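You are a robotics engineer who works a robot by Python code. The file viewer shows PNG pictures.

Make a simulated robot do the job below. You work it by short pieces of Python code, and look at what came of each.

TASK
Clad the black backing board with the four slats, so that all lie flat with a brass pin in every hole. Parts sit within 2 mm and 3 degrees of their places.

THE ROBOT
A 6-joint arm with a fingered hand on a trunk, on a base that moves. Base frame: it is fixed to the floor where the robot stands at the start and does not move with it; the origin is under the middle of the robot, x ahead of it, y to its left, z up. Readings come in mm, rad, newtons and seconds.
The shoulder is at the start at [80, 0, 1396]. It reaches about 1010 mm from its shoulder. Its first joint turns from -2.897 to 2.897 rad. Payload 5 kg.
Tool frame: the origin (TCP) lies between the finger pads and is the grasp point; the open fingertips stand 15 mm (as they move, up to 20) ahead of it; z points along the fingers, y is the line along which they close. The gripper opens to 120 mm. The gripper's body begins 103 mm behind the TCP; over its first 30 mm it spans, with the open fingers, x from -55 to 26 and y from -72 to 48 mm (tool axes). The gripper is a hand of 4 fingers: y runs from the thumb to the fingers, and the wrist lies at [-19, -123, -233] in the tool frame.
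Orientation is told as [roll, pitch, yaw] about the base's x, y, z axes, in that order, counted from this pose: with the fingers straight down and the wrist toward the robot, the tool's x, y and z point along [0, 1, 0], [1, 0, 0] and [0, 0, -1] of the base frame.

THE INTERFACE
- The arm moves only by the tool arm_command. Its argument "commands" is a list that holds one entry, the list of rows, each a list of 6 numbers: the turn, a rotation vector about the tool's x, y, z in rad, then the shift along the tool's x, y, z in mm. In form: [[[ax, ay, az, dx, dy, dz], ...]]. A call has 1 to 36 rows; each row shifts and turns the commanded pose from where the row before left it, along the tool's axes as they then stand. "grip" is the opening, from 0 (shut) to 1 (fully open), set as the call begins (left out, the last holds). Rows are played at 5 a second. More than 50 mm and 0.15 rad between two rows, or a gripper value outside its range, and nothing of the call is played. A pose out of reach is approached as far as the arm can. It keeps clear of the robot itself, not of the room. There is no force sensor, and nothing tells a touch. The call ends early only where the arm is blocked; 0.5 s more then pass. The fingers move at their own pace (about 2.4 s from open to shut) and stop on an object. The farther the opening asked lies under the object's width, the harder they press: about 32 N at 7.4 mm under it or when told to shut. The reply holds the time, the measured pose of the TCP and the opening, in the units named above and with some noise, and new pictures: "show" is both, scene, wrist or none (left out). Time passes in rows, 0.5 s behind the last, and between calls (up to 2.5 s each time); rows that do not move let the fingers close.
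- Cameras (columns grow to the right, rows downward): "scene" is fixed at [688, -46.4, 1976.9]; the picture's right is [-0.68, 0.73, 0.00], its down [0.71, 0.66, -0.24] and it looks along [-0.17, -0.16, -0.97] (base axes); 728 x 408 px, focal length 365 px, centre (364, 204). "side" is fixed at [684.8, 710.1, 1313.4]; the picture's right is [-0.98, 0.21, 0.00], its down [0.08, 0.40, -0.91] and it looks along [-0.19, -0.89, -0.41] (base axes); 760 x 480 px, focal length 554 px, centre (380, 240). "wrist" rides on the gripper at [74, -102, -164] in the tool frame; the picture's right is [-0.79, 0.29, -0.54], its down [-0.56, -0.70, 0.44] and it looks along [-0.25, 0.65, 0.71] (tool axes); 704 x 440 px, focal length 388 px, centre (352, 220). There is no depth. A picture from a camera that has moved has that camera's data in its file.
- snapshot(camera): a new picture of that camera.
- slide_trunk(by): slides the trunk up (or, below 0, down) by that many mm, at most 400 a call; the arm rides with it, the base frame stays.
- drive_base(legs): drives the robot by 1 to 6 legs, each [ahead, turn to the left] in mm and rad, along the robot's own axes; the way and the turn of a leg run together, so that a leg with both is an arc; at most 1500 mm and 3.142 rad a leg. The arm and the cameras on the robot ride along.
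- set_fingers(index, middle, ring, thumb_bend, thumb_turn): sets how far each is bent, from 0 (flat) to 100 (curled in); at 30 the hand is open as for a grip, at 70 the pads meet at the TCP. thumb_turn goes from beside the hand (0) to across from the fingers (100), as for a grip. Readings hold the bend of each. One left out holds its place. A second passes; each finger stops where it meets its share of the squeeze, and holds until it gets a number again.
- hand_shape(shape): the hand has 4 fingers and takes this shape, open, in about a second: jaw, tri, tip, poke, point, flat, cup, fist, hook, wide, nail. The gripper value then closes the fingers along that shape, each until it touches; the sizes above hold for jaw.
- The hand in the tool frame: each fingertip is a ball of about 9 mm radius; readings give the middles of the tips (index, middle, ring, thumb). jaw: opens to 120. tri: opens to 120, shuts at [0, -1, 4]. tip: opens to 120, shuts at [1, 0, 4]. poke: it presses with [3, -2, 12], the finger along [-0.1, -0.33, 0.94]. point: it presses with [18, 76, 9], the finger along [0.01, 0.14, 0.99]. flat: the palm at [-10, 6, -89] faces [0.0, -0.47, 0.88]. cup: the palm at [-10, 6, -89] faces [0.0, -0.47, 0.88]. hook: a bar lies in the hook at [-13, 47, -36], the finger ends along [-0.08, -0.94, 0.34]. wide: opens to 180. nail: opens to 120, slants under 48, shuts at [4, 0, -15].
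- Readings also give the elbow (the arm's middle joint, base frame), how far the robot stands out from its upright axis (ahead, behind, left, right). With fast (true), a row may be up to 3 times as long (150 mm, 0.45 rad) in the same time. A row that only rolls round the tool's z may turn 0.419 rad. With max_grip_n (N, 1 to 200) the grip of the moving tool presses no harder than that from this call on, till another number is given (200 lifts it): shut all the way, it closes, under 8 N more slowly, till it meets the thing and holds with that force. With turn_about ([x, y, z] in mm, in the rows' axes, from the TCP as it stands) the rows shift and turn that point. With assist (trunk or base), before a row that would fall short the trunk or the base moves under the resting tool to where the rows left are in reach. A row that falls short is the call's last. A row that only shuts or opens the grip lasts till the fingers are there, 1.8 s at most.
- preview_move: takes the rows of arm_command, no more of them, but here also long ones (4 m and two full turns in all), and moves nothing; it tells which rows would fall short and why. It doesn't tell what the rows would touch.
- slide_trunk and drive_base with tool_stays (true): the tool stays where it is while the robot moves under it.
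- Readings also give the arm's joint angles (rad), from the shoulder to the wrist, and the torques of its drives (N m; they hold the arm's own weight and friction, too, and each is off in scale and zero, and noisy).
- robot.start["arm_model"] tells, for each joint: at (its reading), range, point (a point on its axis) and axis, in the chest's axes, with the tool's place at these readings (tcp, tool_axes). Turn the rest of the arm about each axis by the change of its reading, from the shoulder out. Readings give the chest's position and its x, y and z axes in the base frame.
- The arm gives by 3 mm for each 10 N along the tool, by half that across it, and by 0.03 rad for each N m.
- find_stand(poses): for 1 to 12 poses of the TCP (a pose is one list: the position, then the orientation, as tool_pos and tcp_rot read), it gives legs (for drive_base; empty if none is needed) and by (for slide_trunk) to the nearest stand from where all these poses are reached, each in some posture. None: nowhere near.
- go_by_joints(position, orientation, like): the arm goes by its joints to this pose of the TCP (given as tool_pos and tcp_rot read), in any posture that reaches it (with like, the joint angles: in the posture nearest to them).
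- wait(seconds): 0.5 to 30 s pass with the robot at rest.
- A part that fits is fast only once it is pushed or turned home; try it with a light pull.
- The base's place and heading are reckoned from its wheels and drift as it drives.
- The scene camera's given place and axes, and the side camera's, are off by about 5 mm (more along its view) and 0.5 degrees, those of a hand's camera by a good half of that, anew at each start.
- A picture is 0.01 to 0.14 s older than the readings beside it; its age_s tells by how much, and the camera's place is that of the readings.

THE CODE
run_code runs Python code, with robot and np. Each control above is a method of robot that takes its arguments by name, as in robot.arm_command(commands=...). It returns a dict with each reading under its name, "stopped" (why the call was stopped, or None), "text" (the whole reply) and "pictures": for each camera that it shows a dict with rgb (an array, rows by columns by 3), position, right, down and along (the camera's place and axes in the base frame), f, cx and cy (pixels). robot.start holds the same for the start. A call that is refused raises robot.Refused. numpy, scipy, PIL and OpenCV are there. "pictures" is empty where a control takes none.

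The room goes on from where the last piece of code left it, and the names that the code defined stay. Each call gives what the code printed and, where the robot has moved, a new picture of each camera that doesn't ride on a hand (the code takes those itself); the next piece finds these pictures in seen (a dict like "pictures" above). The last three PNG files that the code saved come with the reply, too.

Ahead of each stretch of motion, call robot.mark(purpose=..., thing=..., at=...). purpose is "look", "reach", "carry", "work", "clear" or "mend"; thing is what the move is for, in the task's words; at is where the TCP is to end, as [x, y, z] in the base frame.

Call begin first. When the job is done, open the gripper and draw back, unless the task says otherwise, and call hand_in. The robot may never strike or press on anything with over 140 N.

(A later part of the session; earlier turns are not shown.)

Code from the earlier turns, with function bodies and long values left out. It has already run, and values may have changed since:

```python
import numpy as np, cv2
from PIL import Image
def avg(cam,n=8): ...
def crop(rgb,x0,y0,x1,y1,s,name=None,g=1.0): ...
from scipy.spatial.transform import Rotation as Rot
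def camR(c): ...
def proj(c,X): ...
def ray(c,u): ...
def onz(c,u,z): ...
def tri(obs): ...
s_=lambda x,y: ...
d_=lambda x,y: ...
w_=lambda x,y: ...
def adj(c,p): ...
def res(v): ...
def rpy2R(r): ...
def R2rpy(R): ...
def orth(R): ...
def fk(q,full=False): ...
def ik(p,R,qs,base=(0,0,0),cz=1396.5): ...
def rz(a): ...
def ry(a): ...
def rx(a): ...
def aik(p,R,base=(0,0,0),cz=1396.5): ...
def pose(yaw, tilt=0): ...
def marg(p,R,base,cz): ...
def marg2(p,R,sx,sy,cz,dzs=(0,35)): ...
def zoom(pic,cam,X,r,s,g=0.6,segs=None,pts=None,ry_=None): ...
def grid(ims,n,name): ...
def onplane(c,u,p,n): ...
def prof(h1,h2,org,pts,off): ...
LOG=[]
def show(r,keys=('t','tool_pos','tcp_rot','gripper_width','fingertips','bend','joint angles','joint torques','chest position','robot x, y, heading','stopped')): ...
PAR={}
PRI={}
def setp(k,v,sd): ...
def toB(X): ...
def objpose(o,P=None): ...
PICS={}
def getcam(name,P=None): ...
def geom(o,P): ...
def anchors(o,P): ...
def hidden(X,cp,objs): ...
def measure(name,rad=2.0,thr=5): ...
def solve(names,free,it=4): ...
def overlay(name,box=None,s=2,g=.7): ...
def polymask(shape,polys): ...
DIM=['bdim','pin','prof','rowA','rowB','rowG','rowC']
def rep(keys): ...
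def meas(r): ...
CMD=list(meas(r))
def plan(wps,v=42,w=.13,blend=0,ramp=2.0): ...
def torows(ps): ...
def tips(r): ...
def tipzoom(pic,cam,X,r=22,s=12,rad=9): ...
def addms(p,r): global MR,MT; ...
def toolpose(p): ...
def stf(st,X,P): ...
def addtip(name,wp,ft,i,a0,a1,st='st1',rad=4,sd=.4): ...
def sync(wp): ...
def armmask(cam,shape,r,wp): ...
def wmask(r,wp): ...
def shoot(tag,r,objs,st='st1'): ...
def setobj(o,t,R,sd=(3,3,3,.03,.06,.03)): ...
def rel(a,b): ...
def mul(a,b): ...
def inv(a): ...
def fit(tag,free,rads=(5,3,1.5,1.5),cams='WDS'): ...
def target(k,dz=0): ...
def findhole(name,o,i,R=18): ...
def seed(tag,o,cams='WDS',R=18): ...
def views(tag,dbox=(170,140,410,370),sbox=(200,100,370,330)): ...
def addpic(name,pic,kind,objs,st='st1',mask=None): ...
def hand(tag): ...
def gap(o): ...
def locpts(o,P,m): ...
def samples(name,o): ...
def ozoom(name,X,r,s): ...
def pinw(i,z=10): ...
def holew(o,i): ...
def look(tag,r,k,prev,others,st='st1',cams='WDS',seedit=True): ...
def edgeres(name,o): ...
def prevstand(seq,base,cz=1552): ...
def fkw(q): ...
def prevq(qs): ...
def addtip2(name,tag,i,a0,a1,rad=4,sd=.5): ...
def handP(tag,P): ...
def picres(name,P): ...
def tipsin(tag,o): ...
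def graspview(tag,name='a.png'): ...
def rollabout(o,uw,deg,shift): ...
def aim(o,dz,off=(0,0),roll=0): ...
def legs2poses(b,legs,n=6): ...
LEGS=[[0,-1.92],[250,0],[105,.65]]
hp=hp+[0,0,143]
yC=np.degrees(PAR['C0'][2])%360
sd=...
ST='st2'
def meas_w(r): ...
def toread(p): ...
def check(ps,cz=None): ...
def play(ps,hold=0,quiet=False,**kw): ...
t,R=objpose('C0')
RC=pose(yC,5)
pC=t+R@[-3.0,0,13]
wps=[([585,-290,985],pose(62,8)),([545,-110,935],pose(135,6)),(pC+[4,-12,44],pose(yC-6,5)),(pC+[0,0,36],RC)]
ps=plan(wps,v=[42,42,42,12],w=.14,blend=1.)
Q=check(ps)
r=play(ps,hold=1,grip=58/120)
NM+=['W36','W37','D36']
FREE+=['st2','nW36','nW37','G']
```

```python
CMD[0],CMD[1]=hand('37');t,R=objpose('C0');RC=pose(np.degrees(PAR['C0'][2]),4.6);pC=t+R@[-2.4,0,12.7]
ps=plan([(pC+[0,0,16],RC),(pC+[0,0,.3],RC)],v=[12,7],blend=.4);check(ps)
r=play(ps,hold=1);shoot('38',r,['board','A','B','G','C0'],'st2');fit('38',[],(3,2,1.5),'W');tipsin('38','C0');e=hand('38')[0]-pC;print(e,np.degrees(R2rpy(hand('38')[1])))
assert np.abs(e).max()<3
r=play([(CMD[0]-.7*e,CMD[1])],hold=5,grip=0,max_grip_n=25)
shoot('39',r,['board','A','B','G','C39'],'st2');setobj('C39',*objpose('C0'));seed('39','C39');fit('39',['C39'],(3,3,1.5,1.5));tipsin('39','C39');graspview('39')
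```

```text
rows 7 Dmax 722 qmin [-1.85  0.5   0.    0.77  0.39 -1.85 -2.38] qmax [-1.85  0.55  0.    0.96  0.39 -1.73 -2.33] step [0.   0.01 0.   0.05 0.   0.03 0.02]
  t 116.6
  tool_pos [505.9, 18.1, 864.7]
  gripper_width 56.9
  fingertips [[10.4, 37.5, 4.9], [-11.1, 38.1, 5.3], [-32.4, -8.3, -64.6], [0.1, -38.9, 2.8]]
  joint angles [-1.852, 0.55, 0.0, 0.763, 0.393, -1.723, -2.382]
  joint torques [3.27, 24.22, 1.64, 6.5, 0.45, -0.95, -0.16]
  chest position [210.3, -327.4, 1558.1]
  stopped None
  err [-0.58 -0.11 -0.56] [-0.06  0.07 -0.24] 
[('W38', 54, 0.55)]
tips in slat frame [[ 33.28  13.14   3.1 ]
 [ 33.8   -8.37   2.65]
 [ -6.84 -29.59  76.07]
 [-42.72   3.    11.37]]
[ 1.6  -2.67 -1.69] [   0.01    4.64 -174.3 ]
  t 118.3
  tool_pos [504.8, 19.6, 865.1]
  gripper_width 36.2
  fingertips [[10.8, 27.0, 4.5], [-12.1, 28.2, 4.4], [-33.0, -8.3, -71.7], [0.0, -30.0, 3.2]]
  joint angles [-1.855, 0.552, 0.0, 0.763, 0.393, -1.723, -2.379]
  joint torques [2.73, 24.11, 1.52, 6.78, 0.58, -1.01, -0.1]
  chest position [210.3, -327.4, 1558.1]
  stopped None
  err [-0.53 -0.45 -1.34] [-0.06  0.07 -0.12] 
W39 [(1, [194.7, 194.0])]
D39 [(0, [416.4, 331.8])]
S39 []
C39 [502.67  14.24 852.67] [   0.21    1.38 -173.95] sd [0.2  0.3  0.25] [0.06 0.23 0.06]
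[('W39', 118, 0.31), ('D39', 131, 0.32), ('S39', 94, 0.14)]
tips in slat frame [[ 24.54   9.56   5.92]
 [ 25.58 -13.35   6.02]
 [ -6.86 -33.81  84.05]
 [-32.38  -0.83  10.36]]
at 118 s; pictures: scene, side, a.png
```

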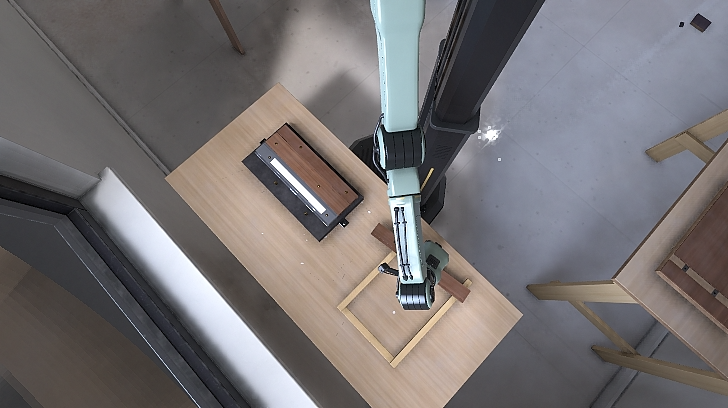

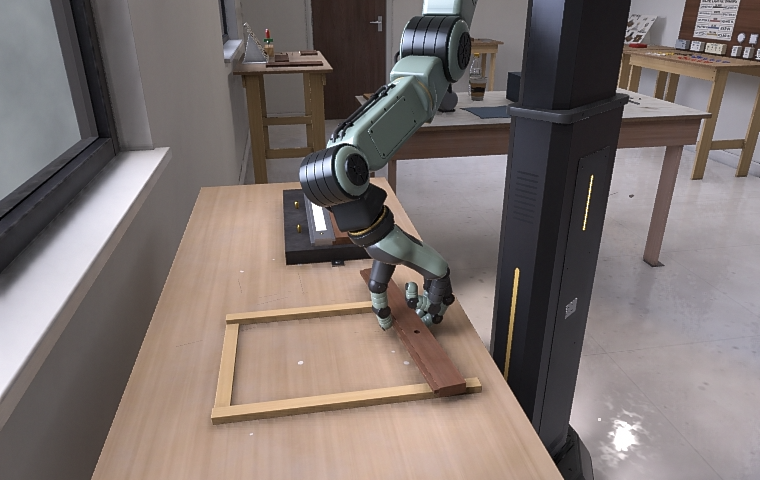

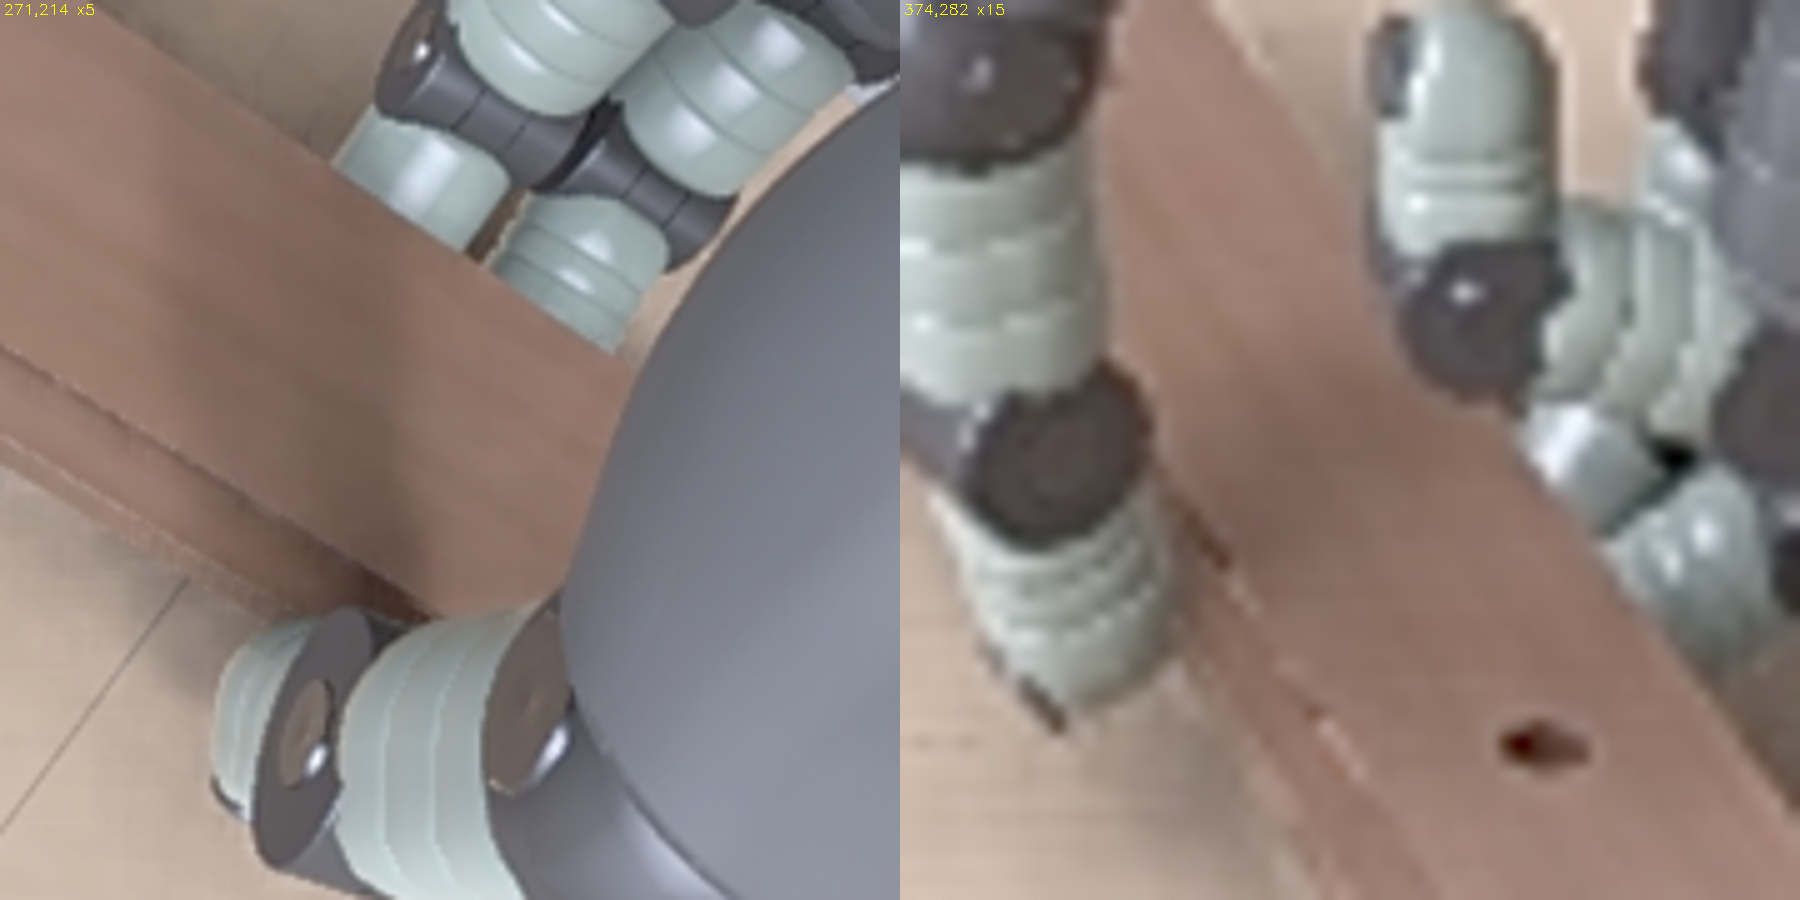

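```python
h=rel(objpose('C39'),hand('39'));pt,Rt=mul(target('C',13),h)
robot.mark(purpose='carry',thing='fourth slat (brown) to the last pin row',at=toread(pt))
r=play(plan([(CMD[0]+[0,0,10],CMD[1])],v=2.8,ramp=1),hold=1);look('40',r,'C','39',['A','B','G'],'st2');tipsin('40','C40');views('40',(300,200,540,430),(330,170,500,350))
pe,Re=aim('C40',24,roll=5.5);HS=rel(hand('40'),objpose('C40'));print(pe,np.degrees(R2rpy(Re)))
wps=[(CMD[0]+[2,-4,26],CMD[1]),([535,-70,918],pose(150,5)),([580,-200,935],pose(90,7)),([622,-380,932],pose(18,8.5)),(pe+[0,4,12],Re),(pe,Re)]
ps=plan(wps,v=[13,35,35,35,30,10],w=.125,blend=1.);Q=check(ps);print(Q[::3])
ends=np.array([[mul(p,HS)[0]+mul(p,HS)[1]@[0,s*170,0] for s in(-1,1)] for p in ps]);print(ends[::2].reshape(-1,6))
print(robot.preview_move(commands=[torows(ps)])['text'])
```

```text
t 119.6
  tool_pos [503.7, 21.0, 876.2]
  gripper_width 35.4
  fingertips [[11.5, 27.2, 5.1], [-12.1, 27.3, 4.5], [-32.9, -6.3, -78.6], [0.0, -30.0, 3.2]]
  joint angles [-1.857, 0.536, 0.0, 0.819, 0.396, -1.761, -2.361]
  joint torques [3.48, 24.88, 1.79, 6.96, 0.59, -1.01, -0.14]
  chest position [210.3, -327.4, 1558.1]
  stopped None
  err [-1.6   0.97 -0.24] [-0.06  0.07 -0.12] 
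W40 [(1, [193.7, 195.0])]
D40 [(0, [417.0, 326.1])]
S40 []
C40 [502.37  16.   862.55] [  -0.6     1.72 -174.06] sd [0.18 0.28 0.25] [0.06 0.22 0.06]
[('W40', 119, 0.29), ('D40', 170, 0.32), ('S40', 96, 0.14)]
  hole 1 bottom minus pin foot (board axes) [-153.25  534.13   -6.68]
  hole 2 bottom minus pin foot (board axes) [-134.09  255.05   -8.14]
  turn [   2.52    1.07 -172.13]
  in hand 39 [ 1.06  2.87 11.84] [-3.12  0.14 -0.4 ]
  in hand 40 [ 1.11  2.78 12.07] [-2.88 -0.46 -0.32]
tips in slat frame [[ 24.8   10.2    5.81]
 [ 24.79 -13.4    6.22]
 [ -4.71 -34.69  90.74]
 [-32.3   -1.    10.49]]
[ 632.66 -433.58  907.75] [ 0.59  8.38 -1.98]
rows 32 Dmax 714 qmin [-1.85 -0.2   0.    0.84  0.1  -1.88 -2.36] qmax [-0.76  0.53  0.    1.97  0.55 -1.21 -0.18] step [0.05 0.05 0.   0.09 0.04 0.04 0.09]
[[-1.85  0.53  0.    0.84  0.4  -1.78 -2.36]
 [-1.8   0.44  0.    1.06  0.44 -1.87 -2.23]
 [-1.67  0.3   0.    1.32  0.51 -1.87 -1.98]
 [-1.53  0.18  0.    1.51  0.55 -1.81 -1.73]
 [-1.39  0.07  0.    1.67  0.55 -1.73 -1.51]
 [-1.27 -0.02  0.    1.79  0.51 -1.64 -1.29]
 [-1.13 -0.1   0.    1.88  0.46 -1.54 -1.08]
 [-1.01 -0.16  0.    1.93  0.39 -1.44 -0.86]
 [-0.91 -0.19  0.    1.96  0.29 -1.36 -0.61]
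 [-0.82 -0.2   0.    1.95  0.17 -1.28 -0.34]
 [-0.77 -0.19  0.    1.9   0.1  -1.21 -0.18]]
[[ 485.78  184.05  868.54  521.88 -154.02  865.94]
 [ 496.67  176.13  887.1   517.57 -163.22  884.55]
 [ 538.36  148.79  897.23  493.56 -188.23  894.81]
 [ 589.28  106.4   903.37  464.15 -209.73  900.97]
 [ 636.68   55.16  908.28  438.31 -220.97  906.36]
 [ 678.02   -3.41  912.    418.39 -222.93  910.85]
 [ 711.62  -68.51  915.91  406.35 -218.21  914.92]
 [ 736.09 -138.23  920.1   403.56 -209.09  918.58]
 [ 749.93 -211.47  923.    410.16 -199.22  921.  ]
 [ 752.17 -287.15  922.73  425.6  -192.52  921.24]
 [ 744.29 -360.65  921.94  450.62 -189.32  920.86]
 [ 727.58 -429.09  921.37  484.48 -191.38  920.25]
 [ 703.53 -490.44  920.96  525.66 -200.69  919.36]
 [ 673.96 -543.    918.57  571.98 -218.66  916.85]
 [ 643.28 -583.3   909.76  617.4  -244.29  909.71]
 [ 629.58 -600.8   897.01  637.41 -260.89  897.96]]
every row is in reach
fingertips at the last pose, as now bent (base frame): [[667.0, -415.0, 896.0], [667.0, -439.0, 896.0], [646.0, -461.0, 983.0], [611.0, -426.0, 906.0]]
at 120 s; pictures: scene, side, a.png, b.png
```

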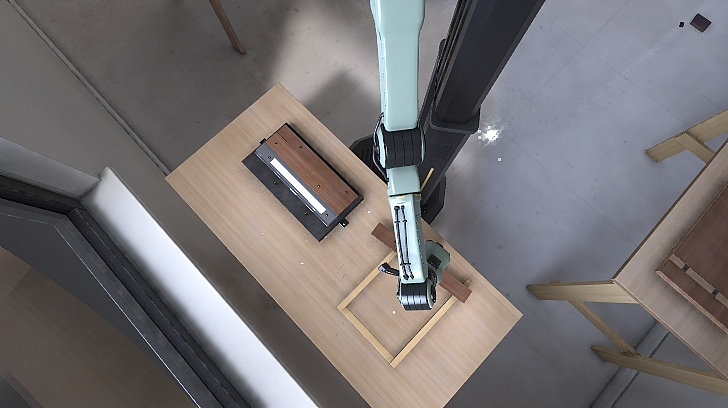

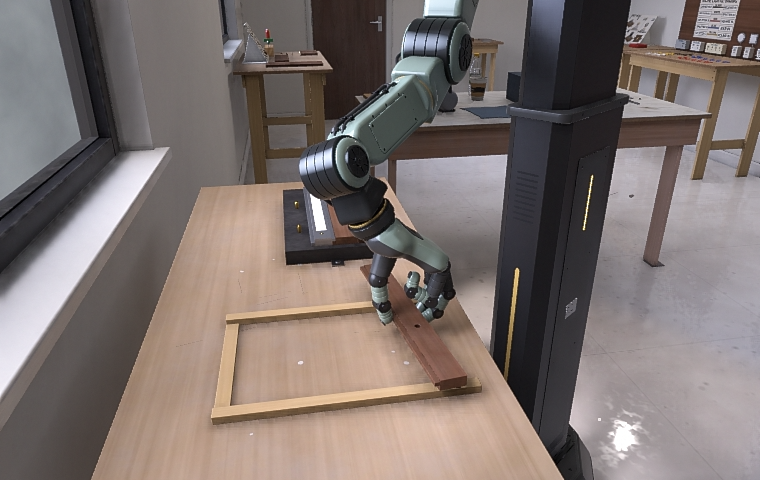

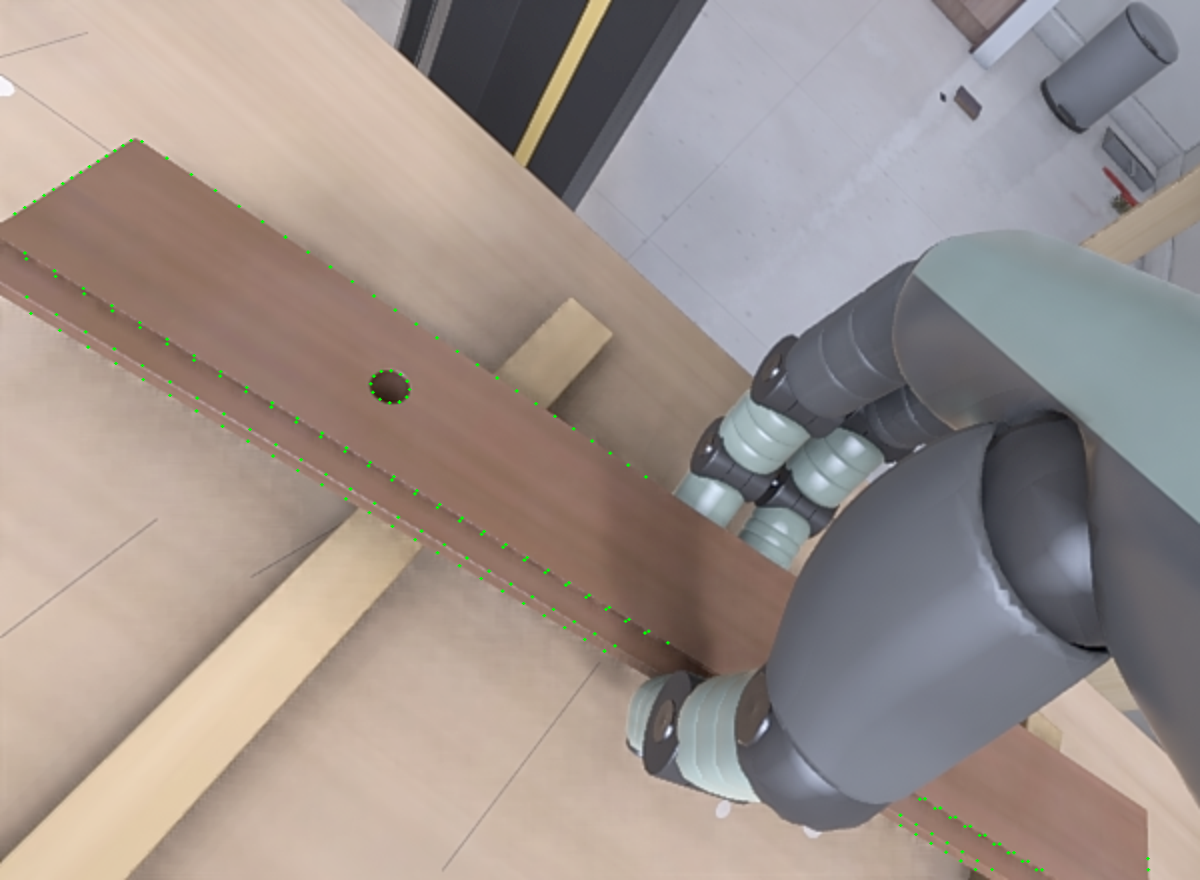

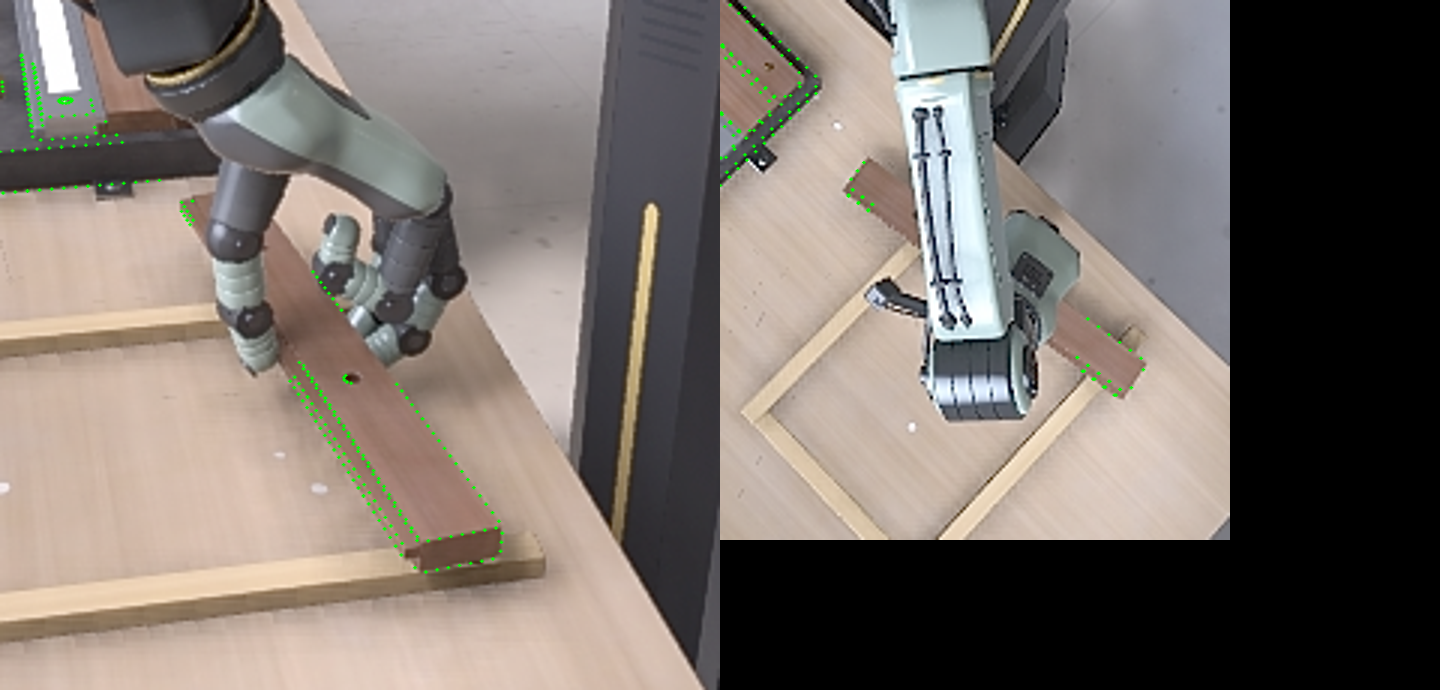

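```python
r=play(ps,hold=1);look('41',r,'C','40',['A','B','G'],'st2');tipsin('41','C41');views('41')
```

```text
t 126.3
  tool_pos [641.3, -428.8, 905.6]
  gripper_width 35.4
  fingertips [[10.7, 26.5, 5.1], [-11.9, 27.1, 5.1], [-32.7, -5.1, -78.1], [0.0, -30.0, 3.2]]
  joint angles [-0.766, -0.188, 0.0, 1.885, 0.093, -1.216, -0.176]
  joint torques [2.77, 8.23, 1.42, 10.58, -0.04, 1.03, -0.13]
  chest position [210.5, -326.7, 1558.0]
  stopped None
  err [-0.89 -1.09 -2.15] [-0.11  0.62 -0.12] 
W41 [(1, [196.1, 192.9])]
D41 [(0, [295.7, 191.7]), (1, [297.6, 214.5])]
S41 [(1, [304.0, 212.0])]
C41 [ 633.28 -433.69  893.72] [ 0.04  5.75 -1.98] sd [0.1  0.07 0.17] [0.06 0.2  0.04]
[('W41', 214, 0.23), ('D41', 289, 0.27), ('S41', 69, 0.18)]
  hole 1 bottom minus pin foot (board axes) [-1.46 -0.88 23.99]
  hole 2 bottom minus pin foot (board axes) [-1.23 -0.88 24.09]
  turn [ 0.05  5.75 -0.09]
  in hand 40 [ 1.11  2.76 12.06] [-2.88 -0.46 -0.32]
  in hand 41 [ 0.96  2.8  12.1 ] [-3.14 -0.44 -0.08]
tips in slat frame [[ 24.07   9.65   5.77]
 [ 24.63 -12.95   5.56]
 [ -3.   -34.36  90.24]
 [-32.26  -0.99  10.68]]
at 126 s; pictures: scene, side, a.png, b.png
```

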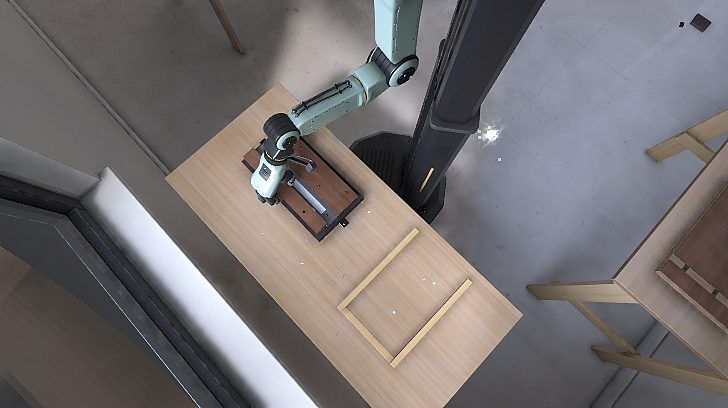

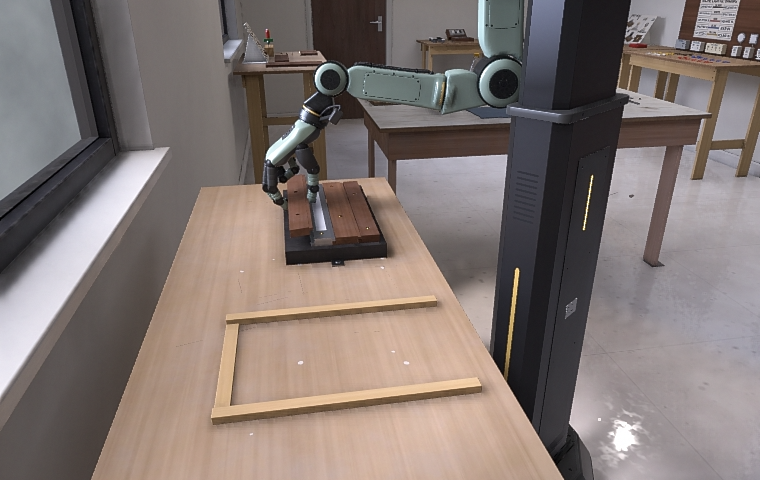

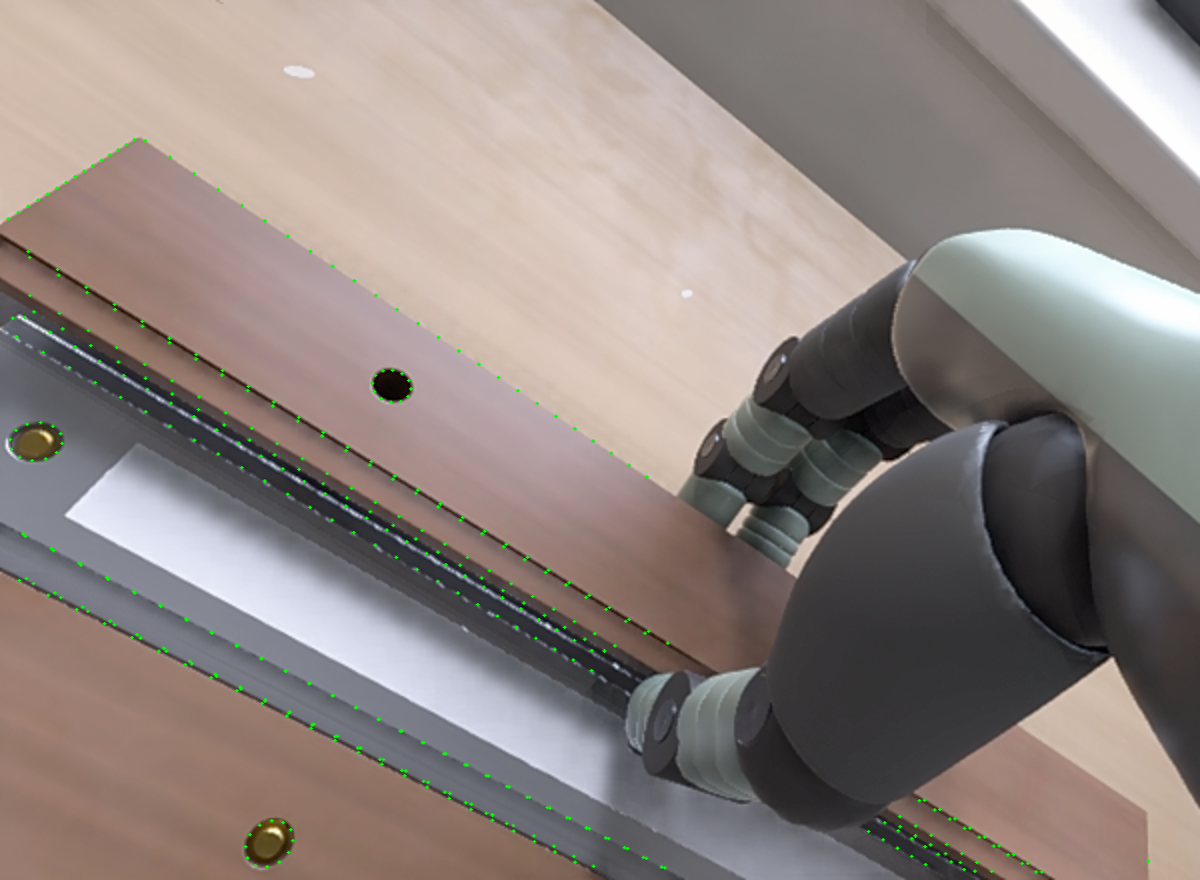

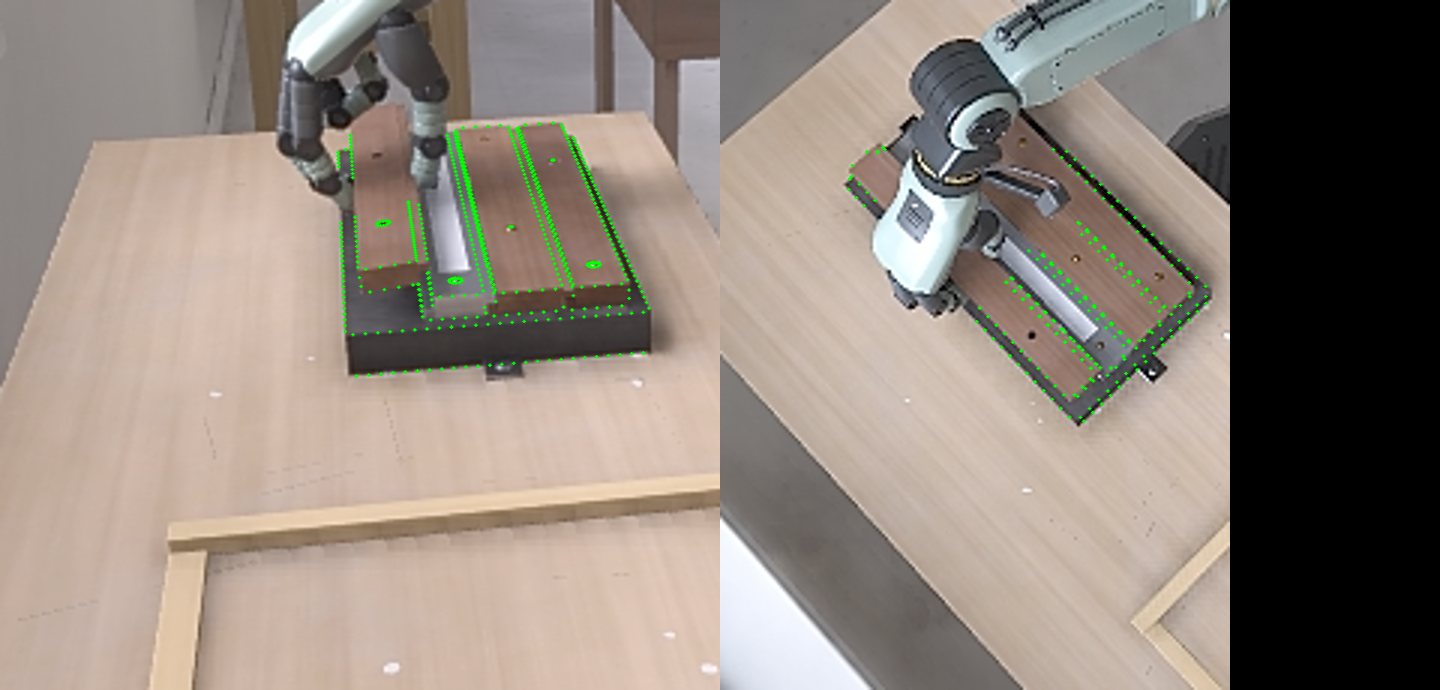

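```python
for c in 'WDS': PICS[c+'41']['pts']=[]
NM+=['W41','D41','S41'];FREE+=['nW41','C41']
for n in NM: measure(n,1.5 if n[0]=='W' else 1.3)
SD=solve(NM,FREE+DIM,2);gap('C41')
ps=plan([aim('C41',19.2,off=(-.2,-.1),roll=5.3)],v=2,w=.007,ramp=1)
r=play(ps,hold=1);look('42',r,'C','41',['A','B','G'],'st2')
```

```text
hole 1 bottom minus pin foot (board axes) [-1.47 -0.9  23.97]
  hole 2 bottom minus pin foot (board axes) [-1.3  -0.9  24.09]
  turn [ 0.05  5.74 -0.07]
  t 127.4
  tool_pos [641.5, -426.7, 901.6]
  gripper_width 35.4
  fingertips [[10.7, 26.5, 5.1], [-11.9, 27.1, 5.1], [-32.7, -5.1, -78.1], [0.0, -30.0, 3.2]]
  joint angles [-0.773, -0.194, 0.0, 1.874, 0.093, -1.185, -0.175]
  joint torques [3.61, 8.82, 1.8, 10.16, 0.11, 1.03, -0.15]
  chest position [210.5, -326.7, 1558.0]
  stopped None
  err [-1.28  0.34 -1.34] [-0.13  0.32  0.03] 
W42 [(1, [196.1, 192.9])]
D42 [(0, [295.1, 194.5]), (1, [297.3, 217.1])]
S42 [(1, [304.5, 212.7])]
C42 [ 634.55 -431.82  889.06] [-0.03  5.   -1.89] sd [0.1  0.07 0.18] [0.06 0.2  0.04]
[('W42', 206, 0.21), ('D42', 268, 0.27), ('S42', 67, 0.16)]
  hole 1 bottom minus pin foot (board axes) [-0.14  1.   19.34]
  hole 2 bottom minus pin foot (board axes) [-0.16  1.   19.27]
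  turn [-0.03  5.    0.01]
  in hand 41 [ 0.9   2.84 12.02] [-3.16 -0.44 -0.08]
  in hand 42 [ 0.96  2.89 12.09] [-3.14 -0.47 -0.07]
at 127 s; pictures: scene, side
```

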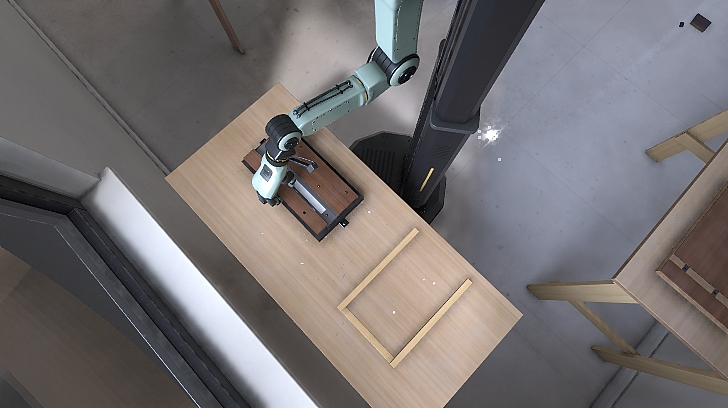

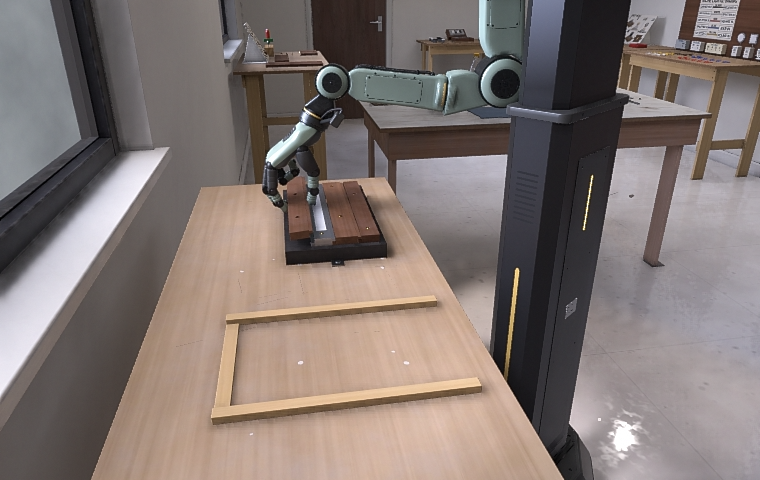

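```python
ps=plan([aim('C42',18.2,off=(0,.6),roll=5.2),aim('C42',12.8,off=(0,.55),roll=5.2)],v=1.5,w=.006,ramp=1)
r=play(ps,hold=1);look('43',r,'C','42',['A','B','G'],'st2');tipsin('43','C43');views('43')
```

```text
t 129.0
  tool_pos [642.6, -428.1, 895.2]
  gripper_width 35.9
  fingertips [[10.7, 26.5, 5.1], [-11.7, 26.7, 3.2], [-32.7, -5.1, -78.1], [0.0, -30.0, 3.2]]
  joint angles [-0.766, -0.187, 0.0, 1.854, 0.098, -1.176, -0.182]
  joint torques [3.96, 8.55, 1.75, 7.91, -0.42, 1.31, -0.27]
  chest position [208.9, -327.0, 1557.6]
  stopped None
  err [-0.39 -0.62 -1.22] [ 0.07  0.34 -0.11] 
W43 [(1, [195.6, 193.3])]
D43 [(0, [295.4, 196.4]), (1, [297.4, 219.0])]
S43 [(1, [304.2, 212.8])]
C43 [ 634.33 -433.04  883.99] [ 0.27  5.39 -1.88] sd [0.1  0.07 0.18] [0.06 0.21 0.04]
[('W43', 146, 0.32), ('D43', 261, 0.23), ('S43', 68, 0.16)]
  hole 1 bottom minus pin foot (board axes) [-0.35 -0.22 14.03]
  hole 2 bottom minus pin foot (board axes) [-0.32 -0.22 14.69]
  turn [0.27 5.39 0.  ]
  in hand 42 [ 0.97  2.9  12.07] [-3.14 -0.47 -0.07]
  in hand 43 [ 1.06  2.34 11.86] [-3.08 -0.39 -0.05]
tips in slat frame [[ 24.5    9.58   5.52]
 [ 24.78 -12.84   7.25]
 [ -2.62 -34.37  90.  ]
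 [-31.82  -1.1   10.38]]
at 129 s; pictures: scene, side, a.png, b.png
```

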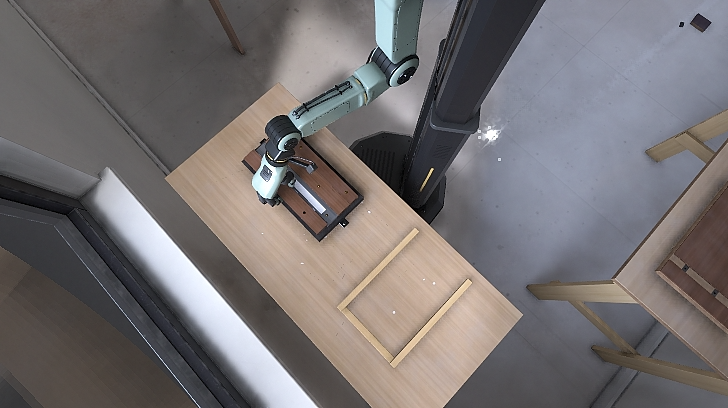

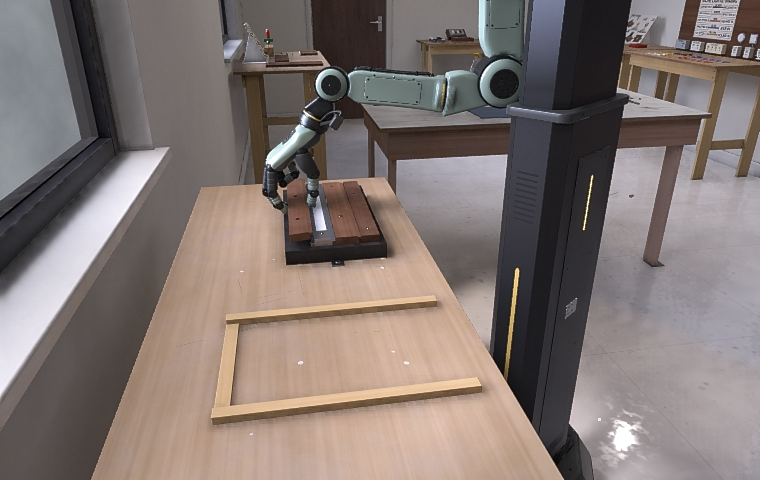

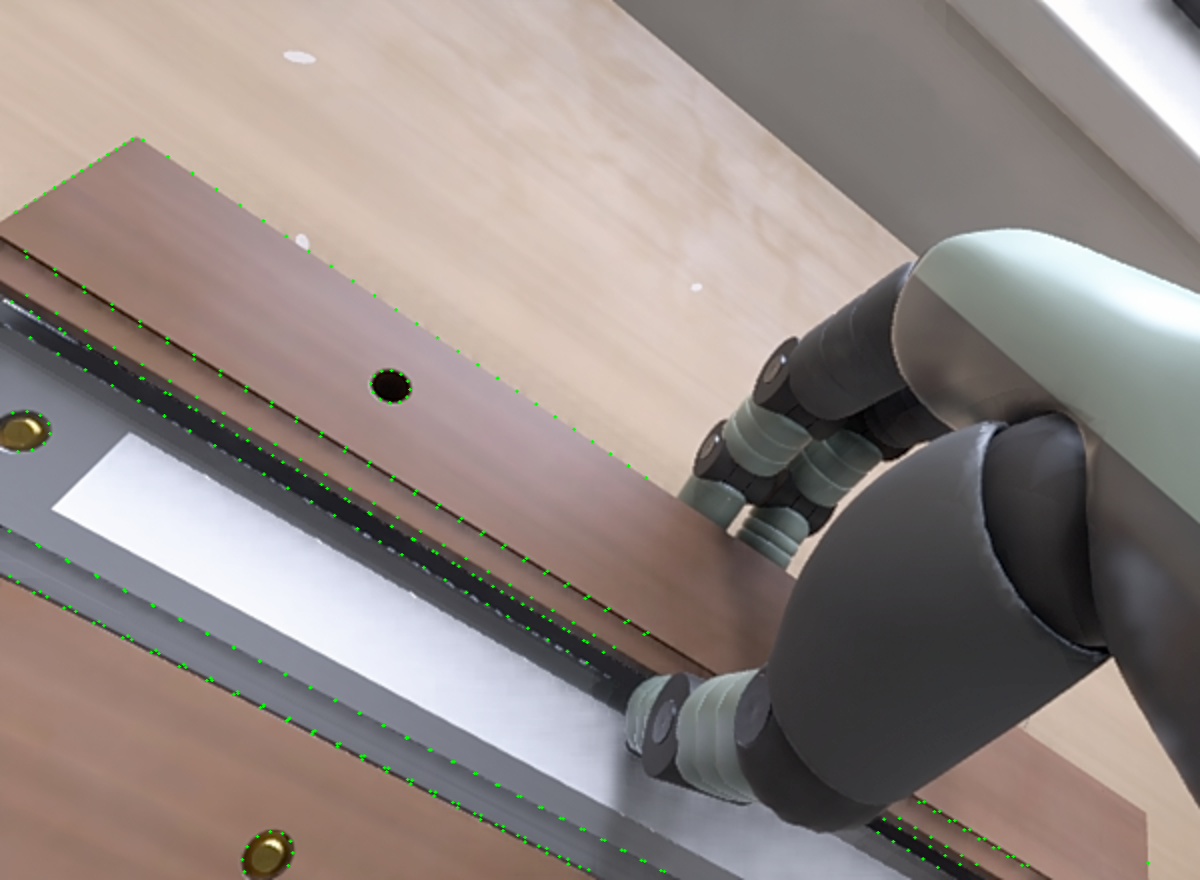

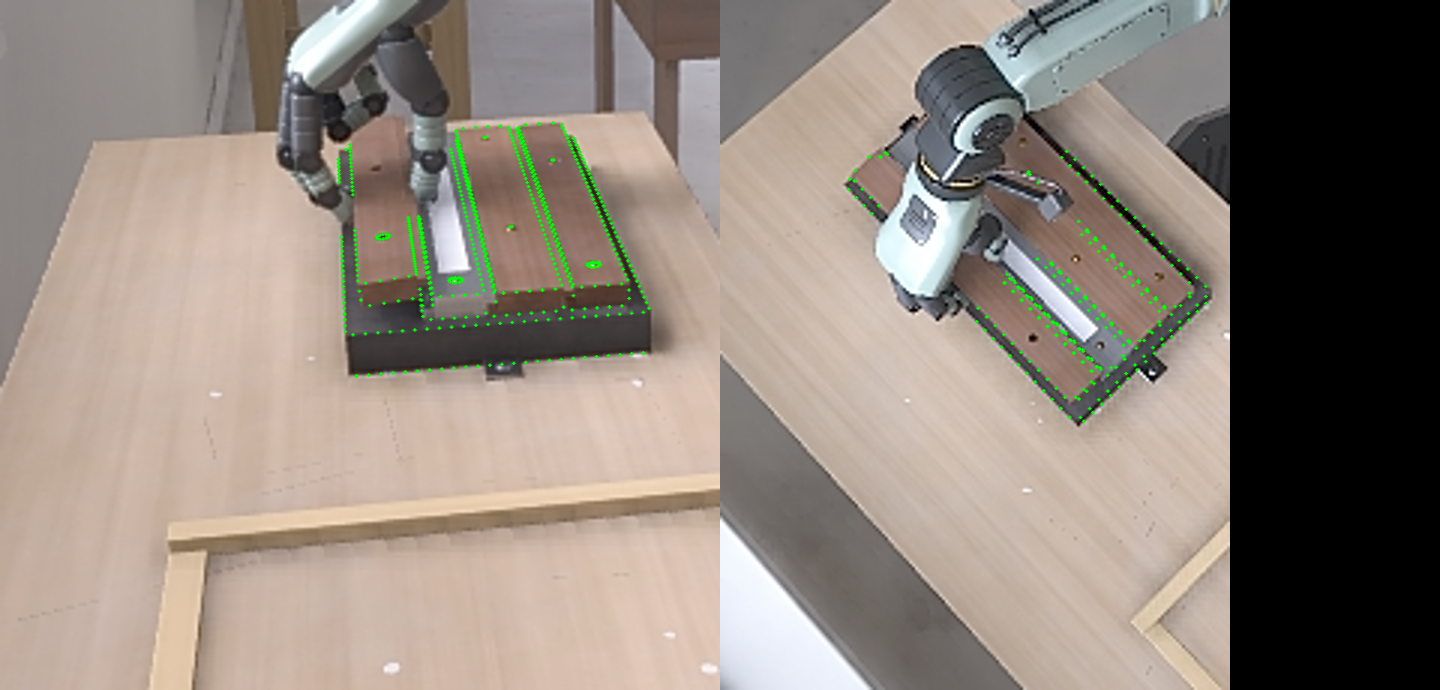

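```python
ps=plan([rollabout('C43',(-33,1),-2.5,[0,0,-.3])],v=1.2,w=.018,ramp=1)
ps2=plan([rollabout('C43',(-33,1),2.5,[0,0,-.3])],v=1.2,w=.018,ramp=1)
for p in (ps,ps2):
    o=mul(mul(p[-1],inv(tuple(CMD))),objpose('C43'))
    setobj('Ctmp',*o);gap('Ctmp');print(p[-1][0],len(p))
gap('C43')
views('43')
```

```text
hole 1 bottom minus pin foot (board axes) [-0.19 -0.22 15.17]
  hole 2 bottom minus pin foot (board axes) [-0.19 -0.22 15.83]
  turn [0.27 2.89 0.01]
[ 633.58 -433.26  897.53] 4
  hole 1 bottom minus pin foot (board axes) [-0.57 -0.22 12.31]
  hole 2 bottom minus pin foot (board axes) [-0.51 -0.22 12.97]
  turn [ 0.27  7.89 -0.01]
[ 634.31 -433.28  894.7 ] 4
  hole 1 bottom minus pin foot (board axes) [-0.35 -0.22 14.03]
  hole 2 bottom minus pin foot (board axes) [-0.32 -0.22 14.69]
  turn [0.27 5.39 0.  ]
at 129 s; pictures: a.png, b.png
```

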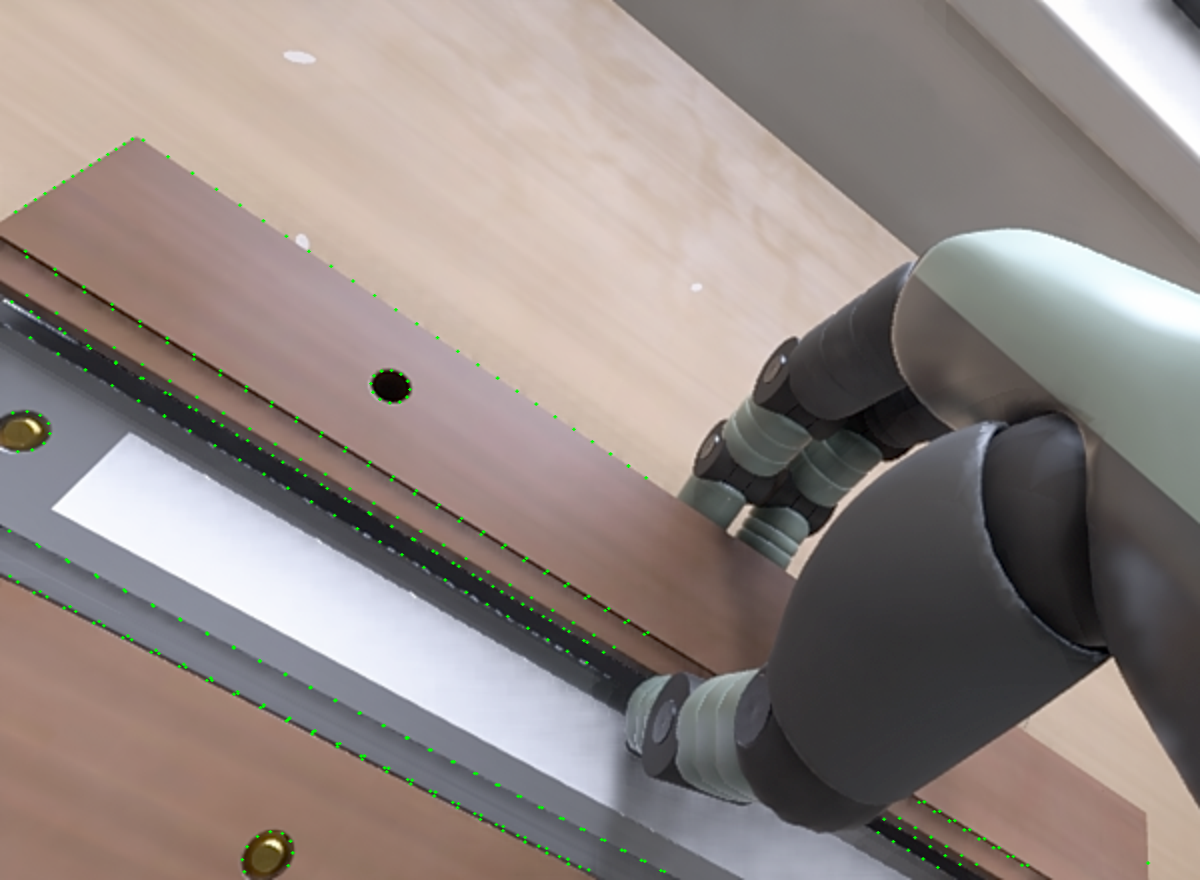

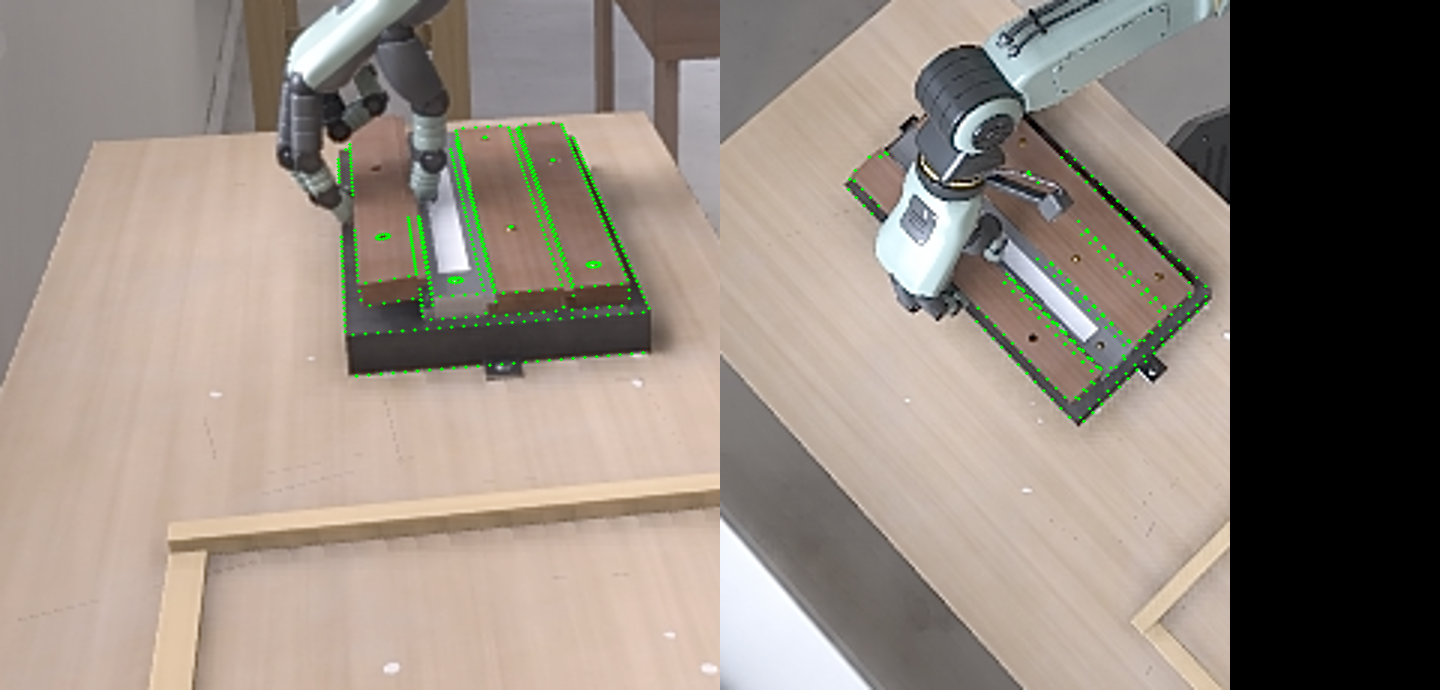

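```python
wp=rollabout('C43',(-33,1),2.0,[.25,.1,-.3])
robot.mark(purpose='carry',thing='brown slat',at=list(map(float,toread(wp[0]))))
ps=plan([wp],v=1.2,w=.018,ramp=1)
r=play(ps,hold=1)
look('44',r,'C','43',['A','B','G'],'st2')
views('44')
```

```text
t 130.0
  tool_pos [643.7, -428.2, 895.6]
  gripper_width 36.4
  fingertips [[9.9, 26.9, 4.3], [-11.7, 26.7, 3.2], [-32.7, -5.1, -78.1], [0.1, -29.8, 2.9]]
  joint angles [-0.771, -0.166, 0.0, 1.84, 0.089, -1.216, -0.173]
  joint torques [3.47, 8.15, 1.69, 7.54, -0.09, 0.9, -0.18]
  chest position [208.8, -327.4, 1557.6]
  stopped None
  err [ 0.18 -0.82  0.61] [ 0.01  0.17 -0.16] 
W44 [(1, [196.0, 192.9])]
D44 [(0, [295.9, 196.5]), (1, [297.2, 219.3])]
S44 [(1, [303.9, 212.9])]
C44 [ 634.19 -432.87  882.86] [ 0.69  7.35 -1.79] sd [0.1  0.07 0.18] [0.06 0.22 0.04]
[('W44', 171, 0.28), ('D44', 262, 0.24), ('S44', 67, 0.14)]
  hole 1 bottom minus pin foot (board axes) [-0.47 -0.05 12.58]
  hole 2 bottom minus pin foot (board axes) [-0.5  -0.06 14.26]
  turn [0.68 7.35 0.06]
  in hand 43 [ 1.06  2.32 11.9 ] [-3.08 -0.39 -0.05]
  in hand 44 [ 0.98  2.23 11.85] [-3.03  0.1  -0.18]
at 130 s; pictures: scene, side, a.png, b.png
```

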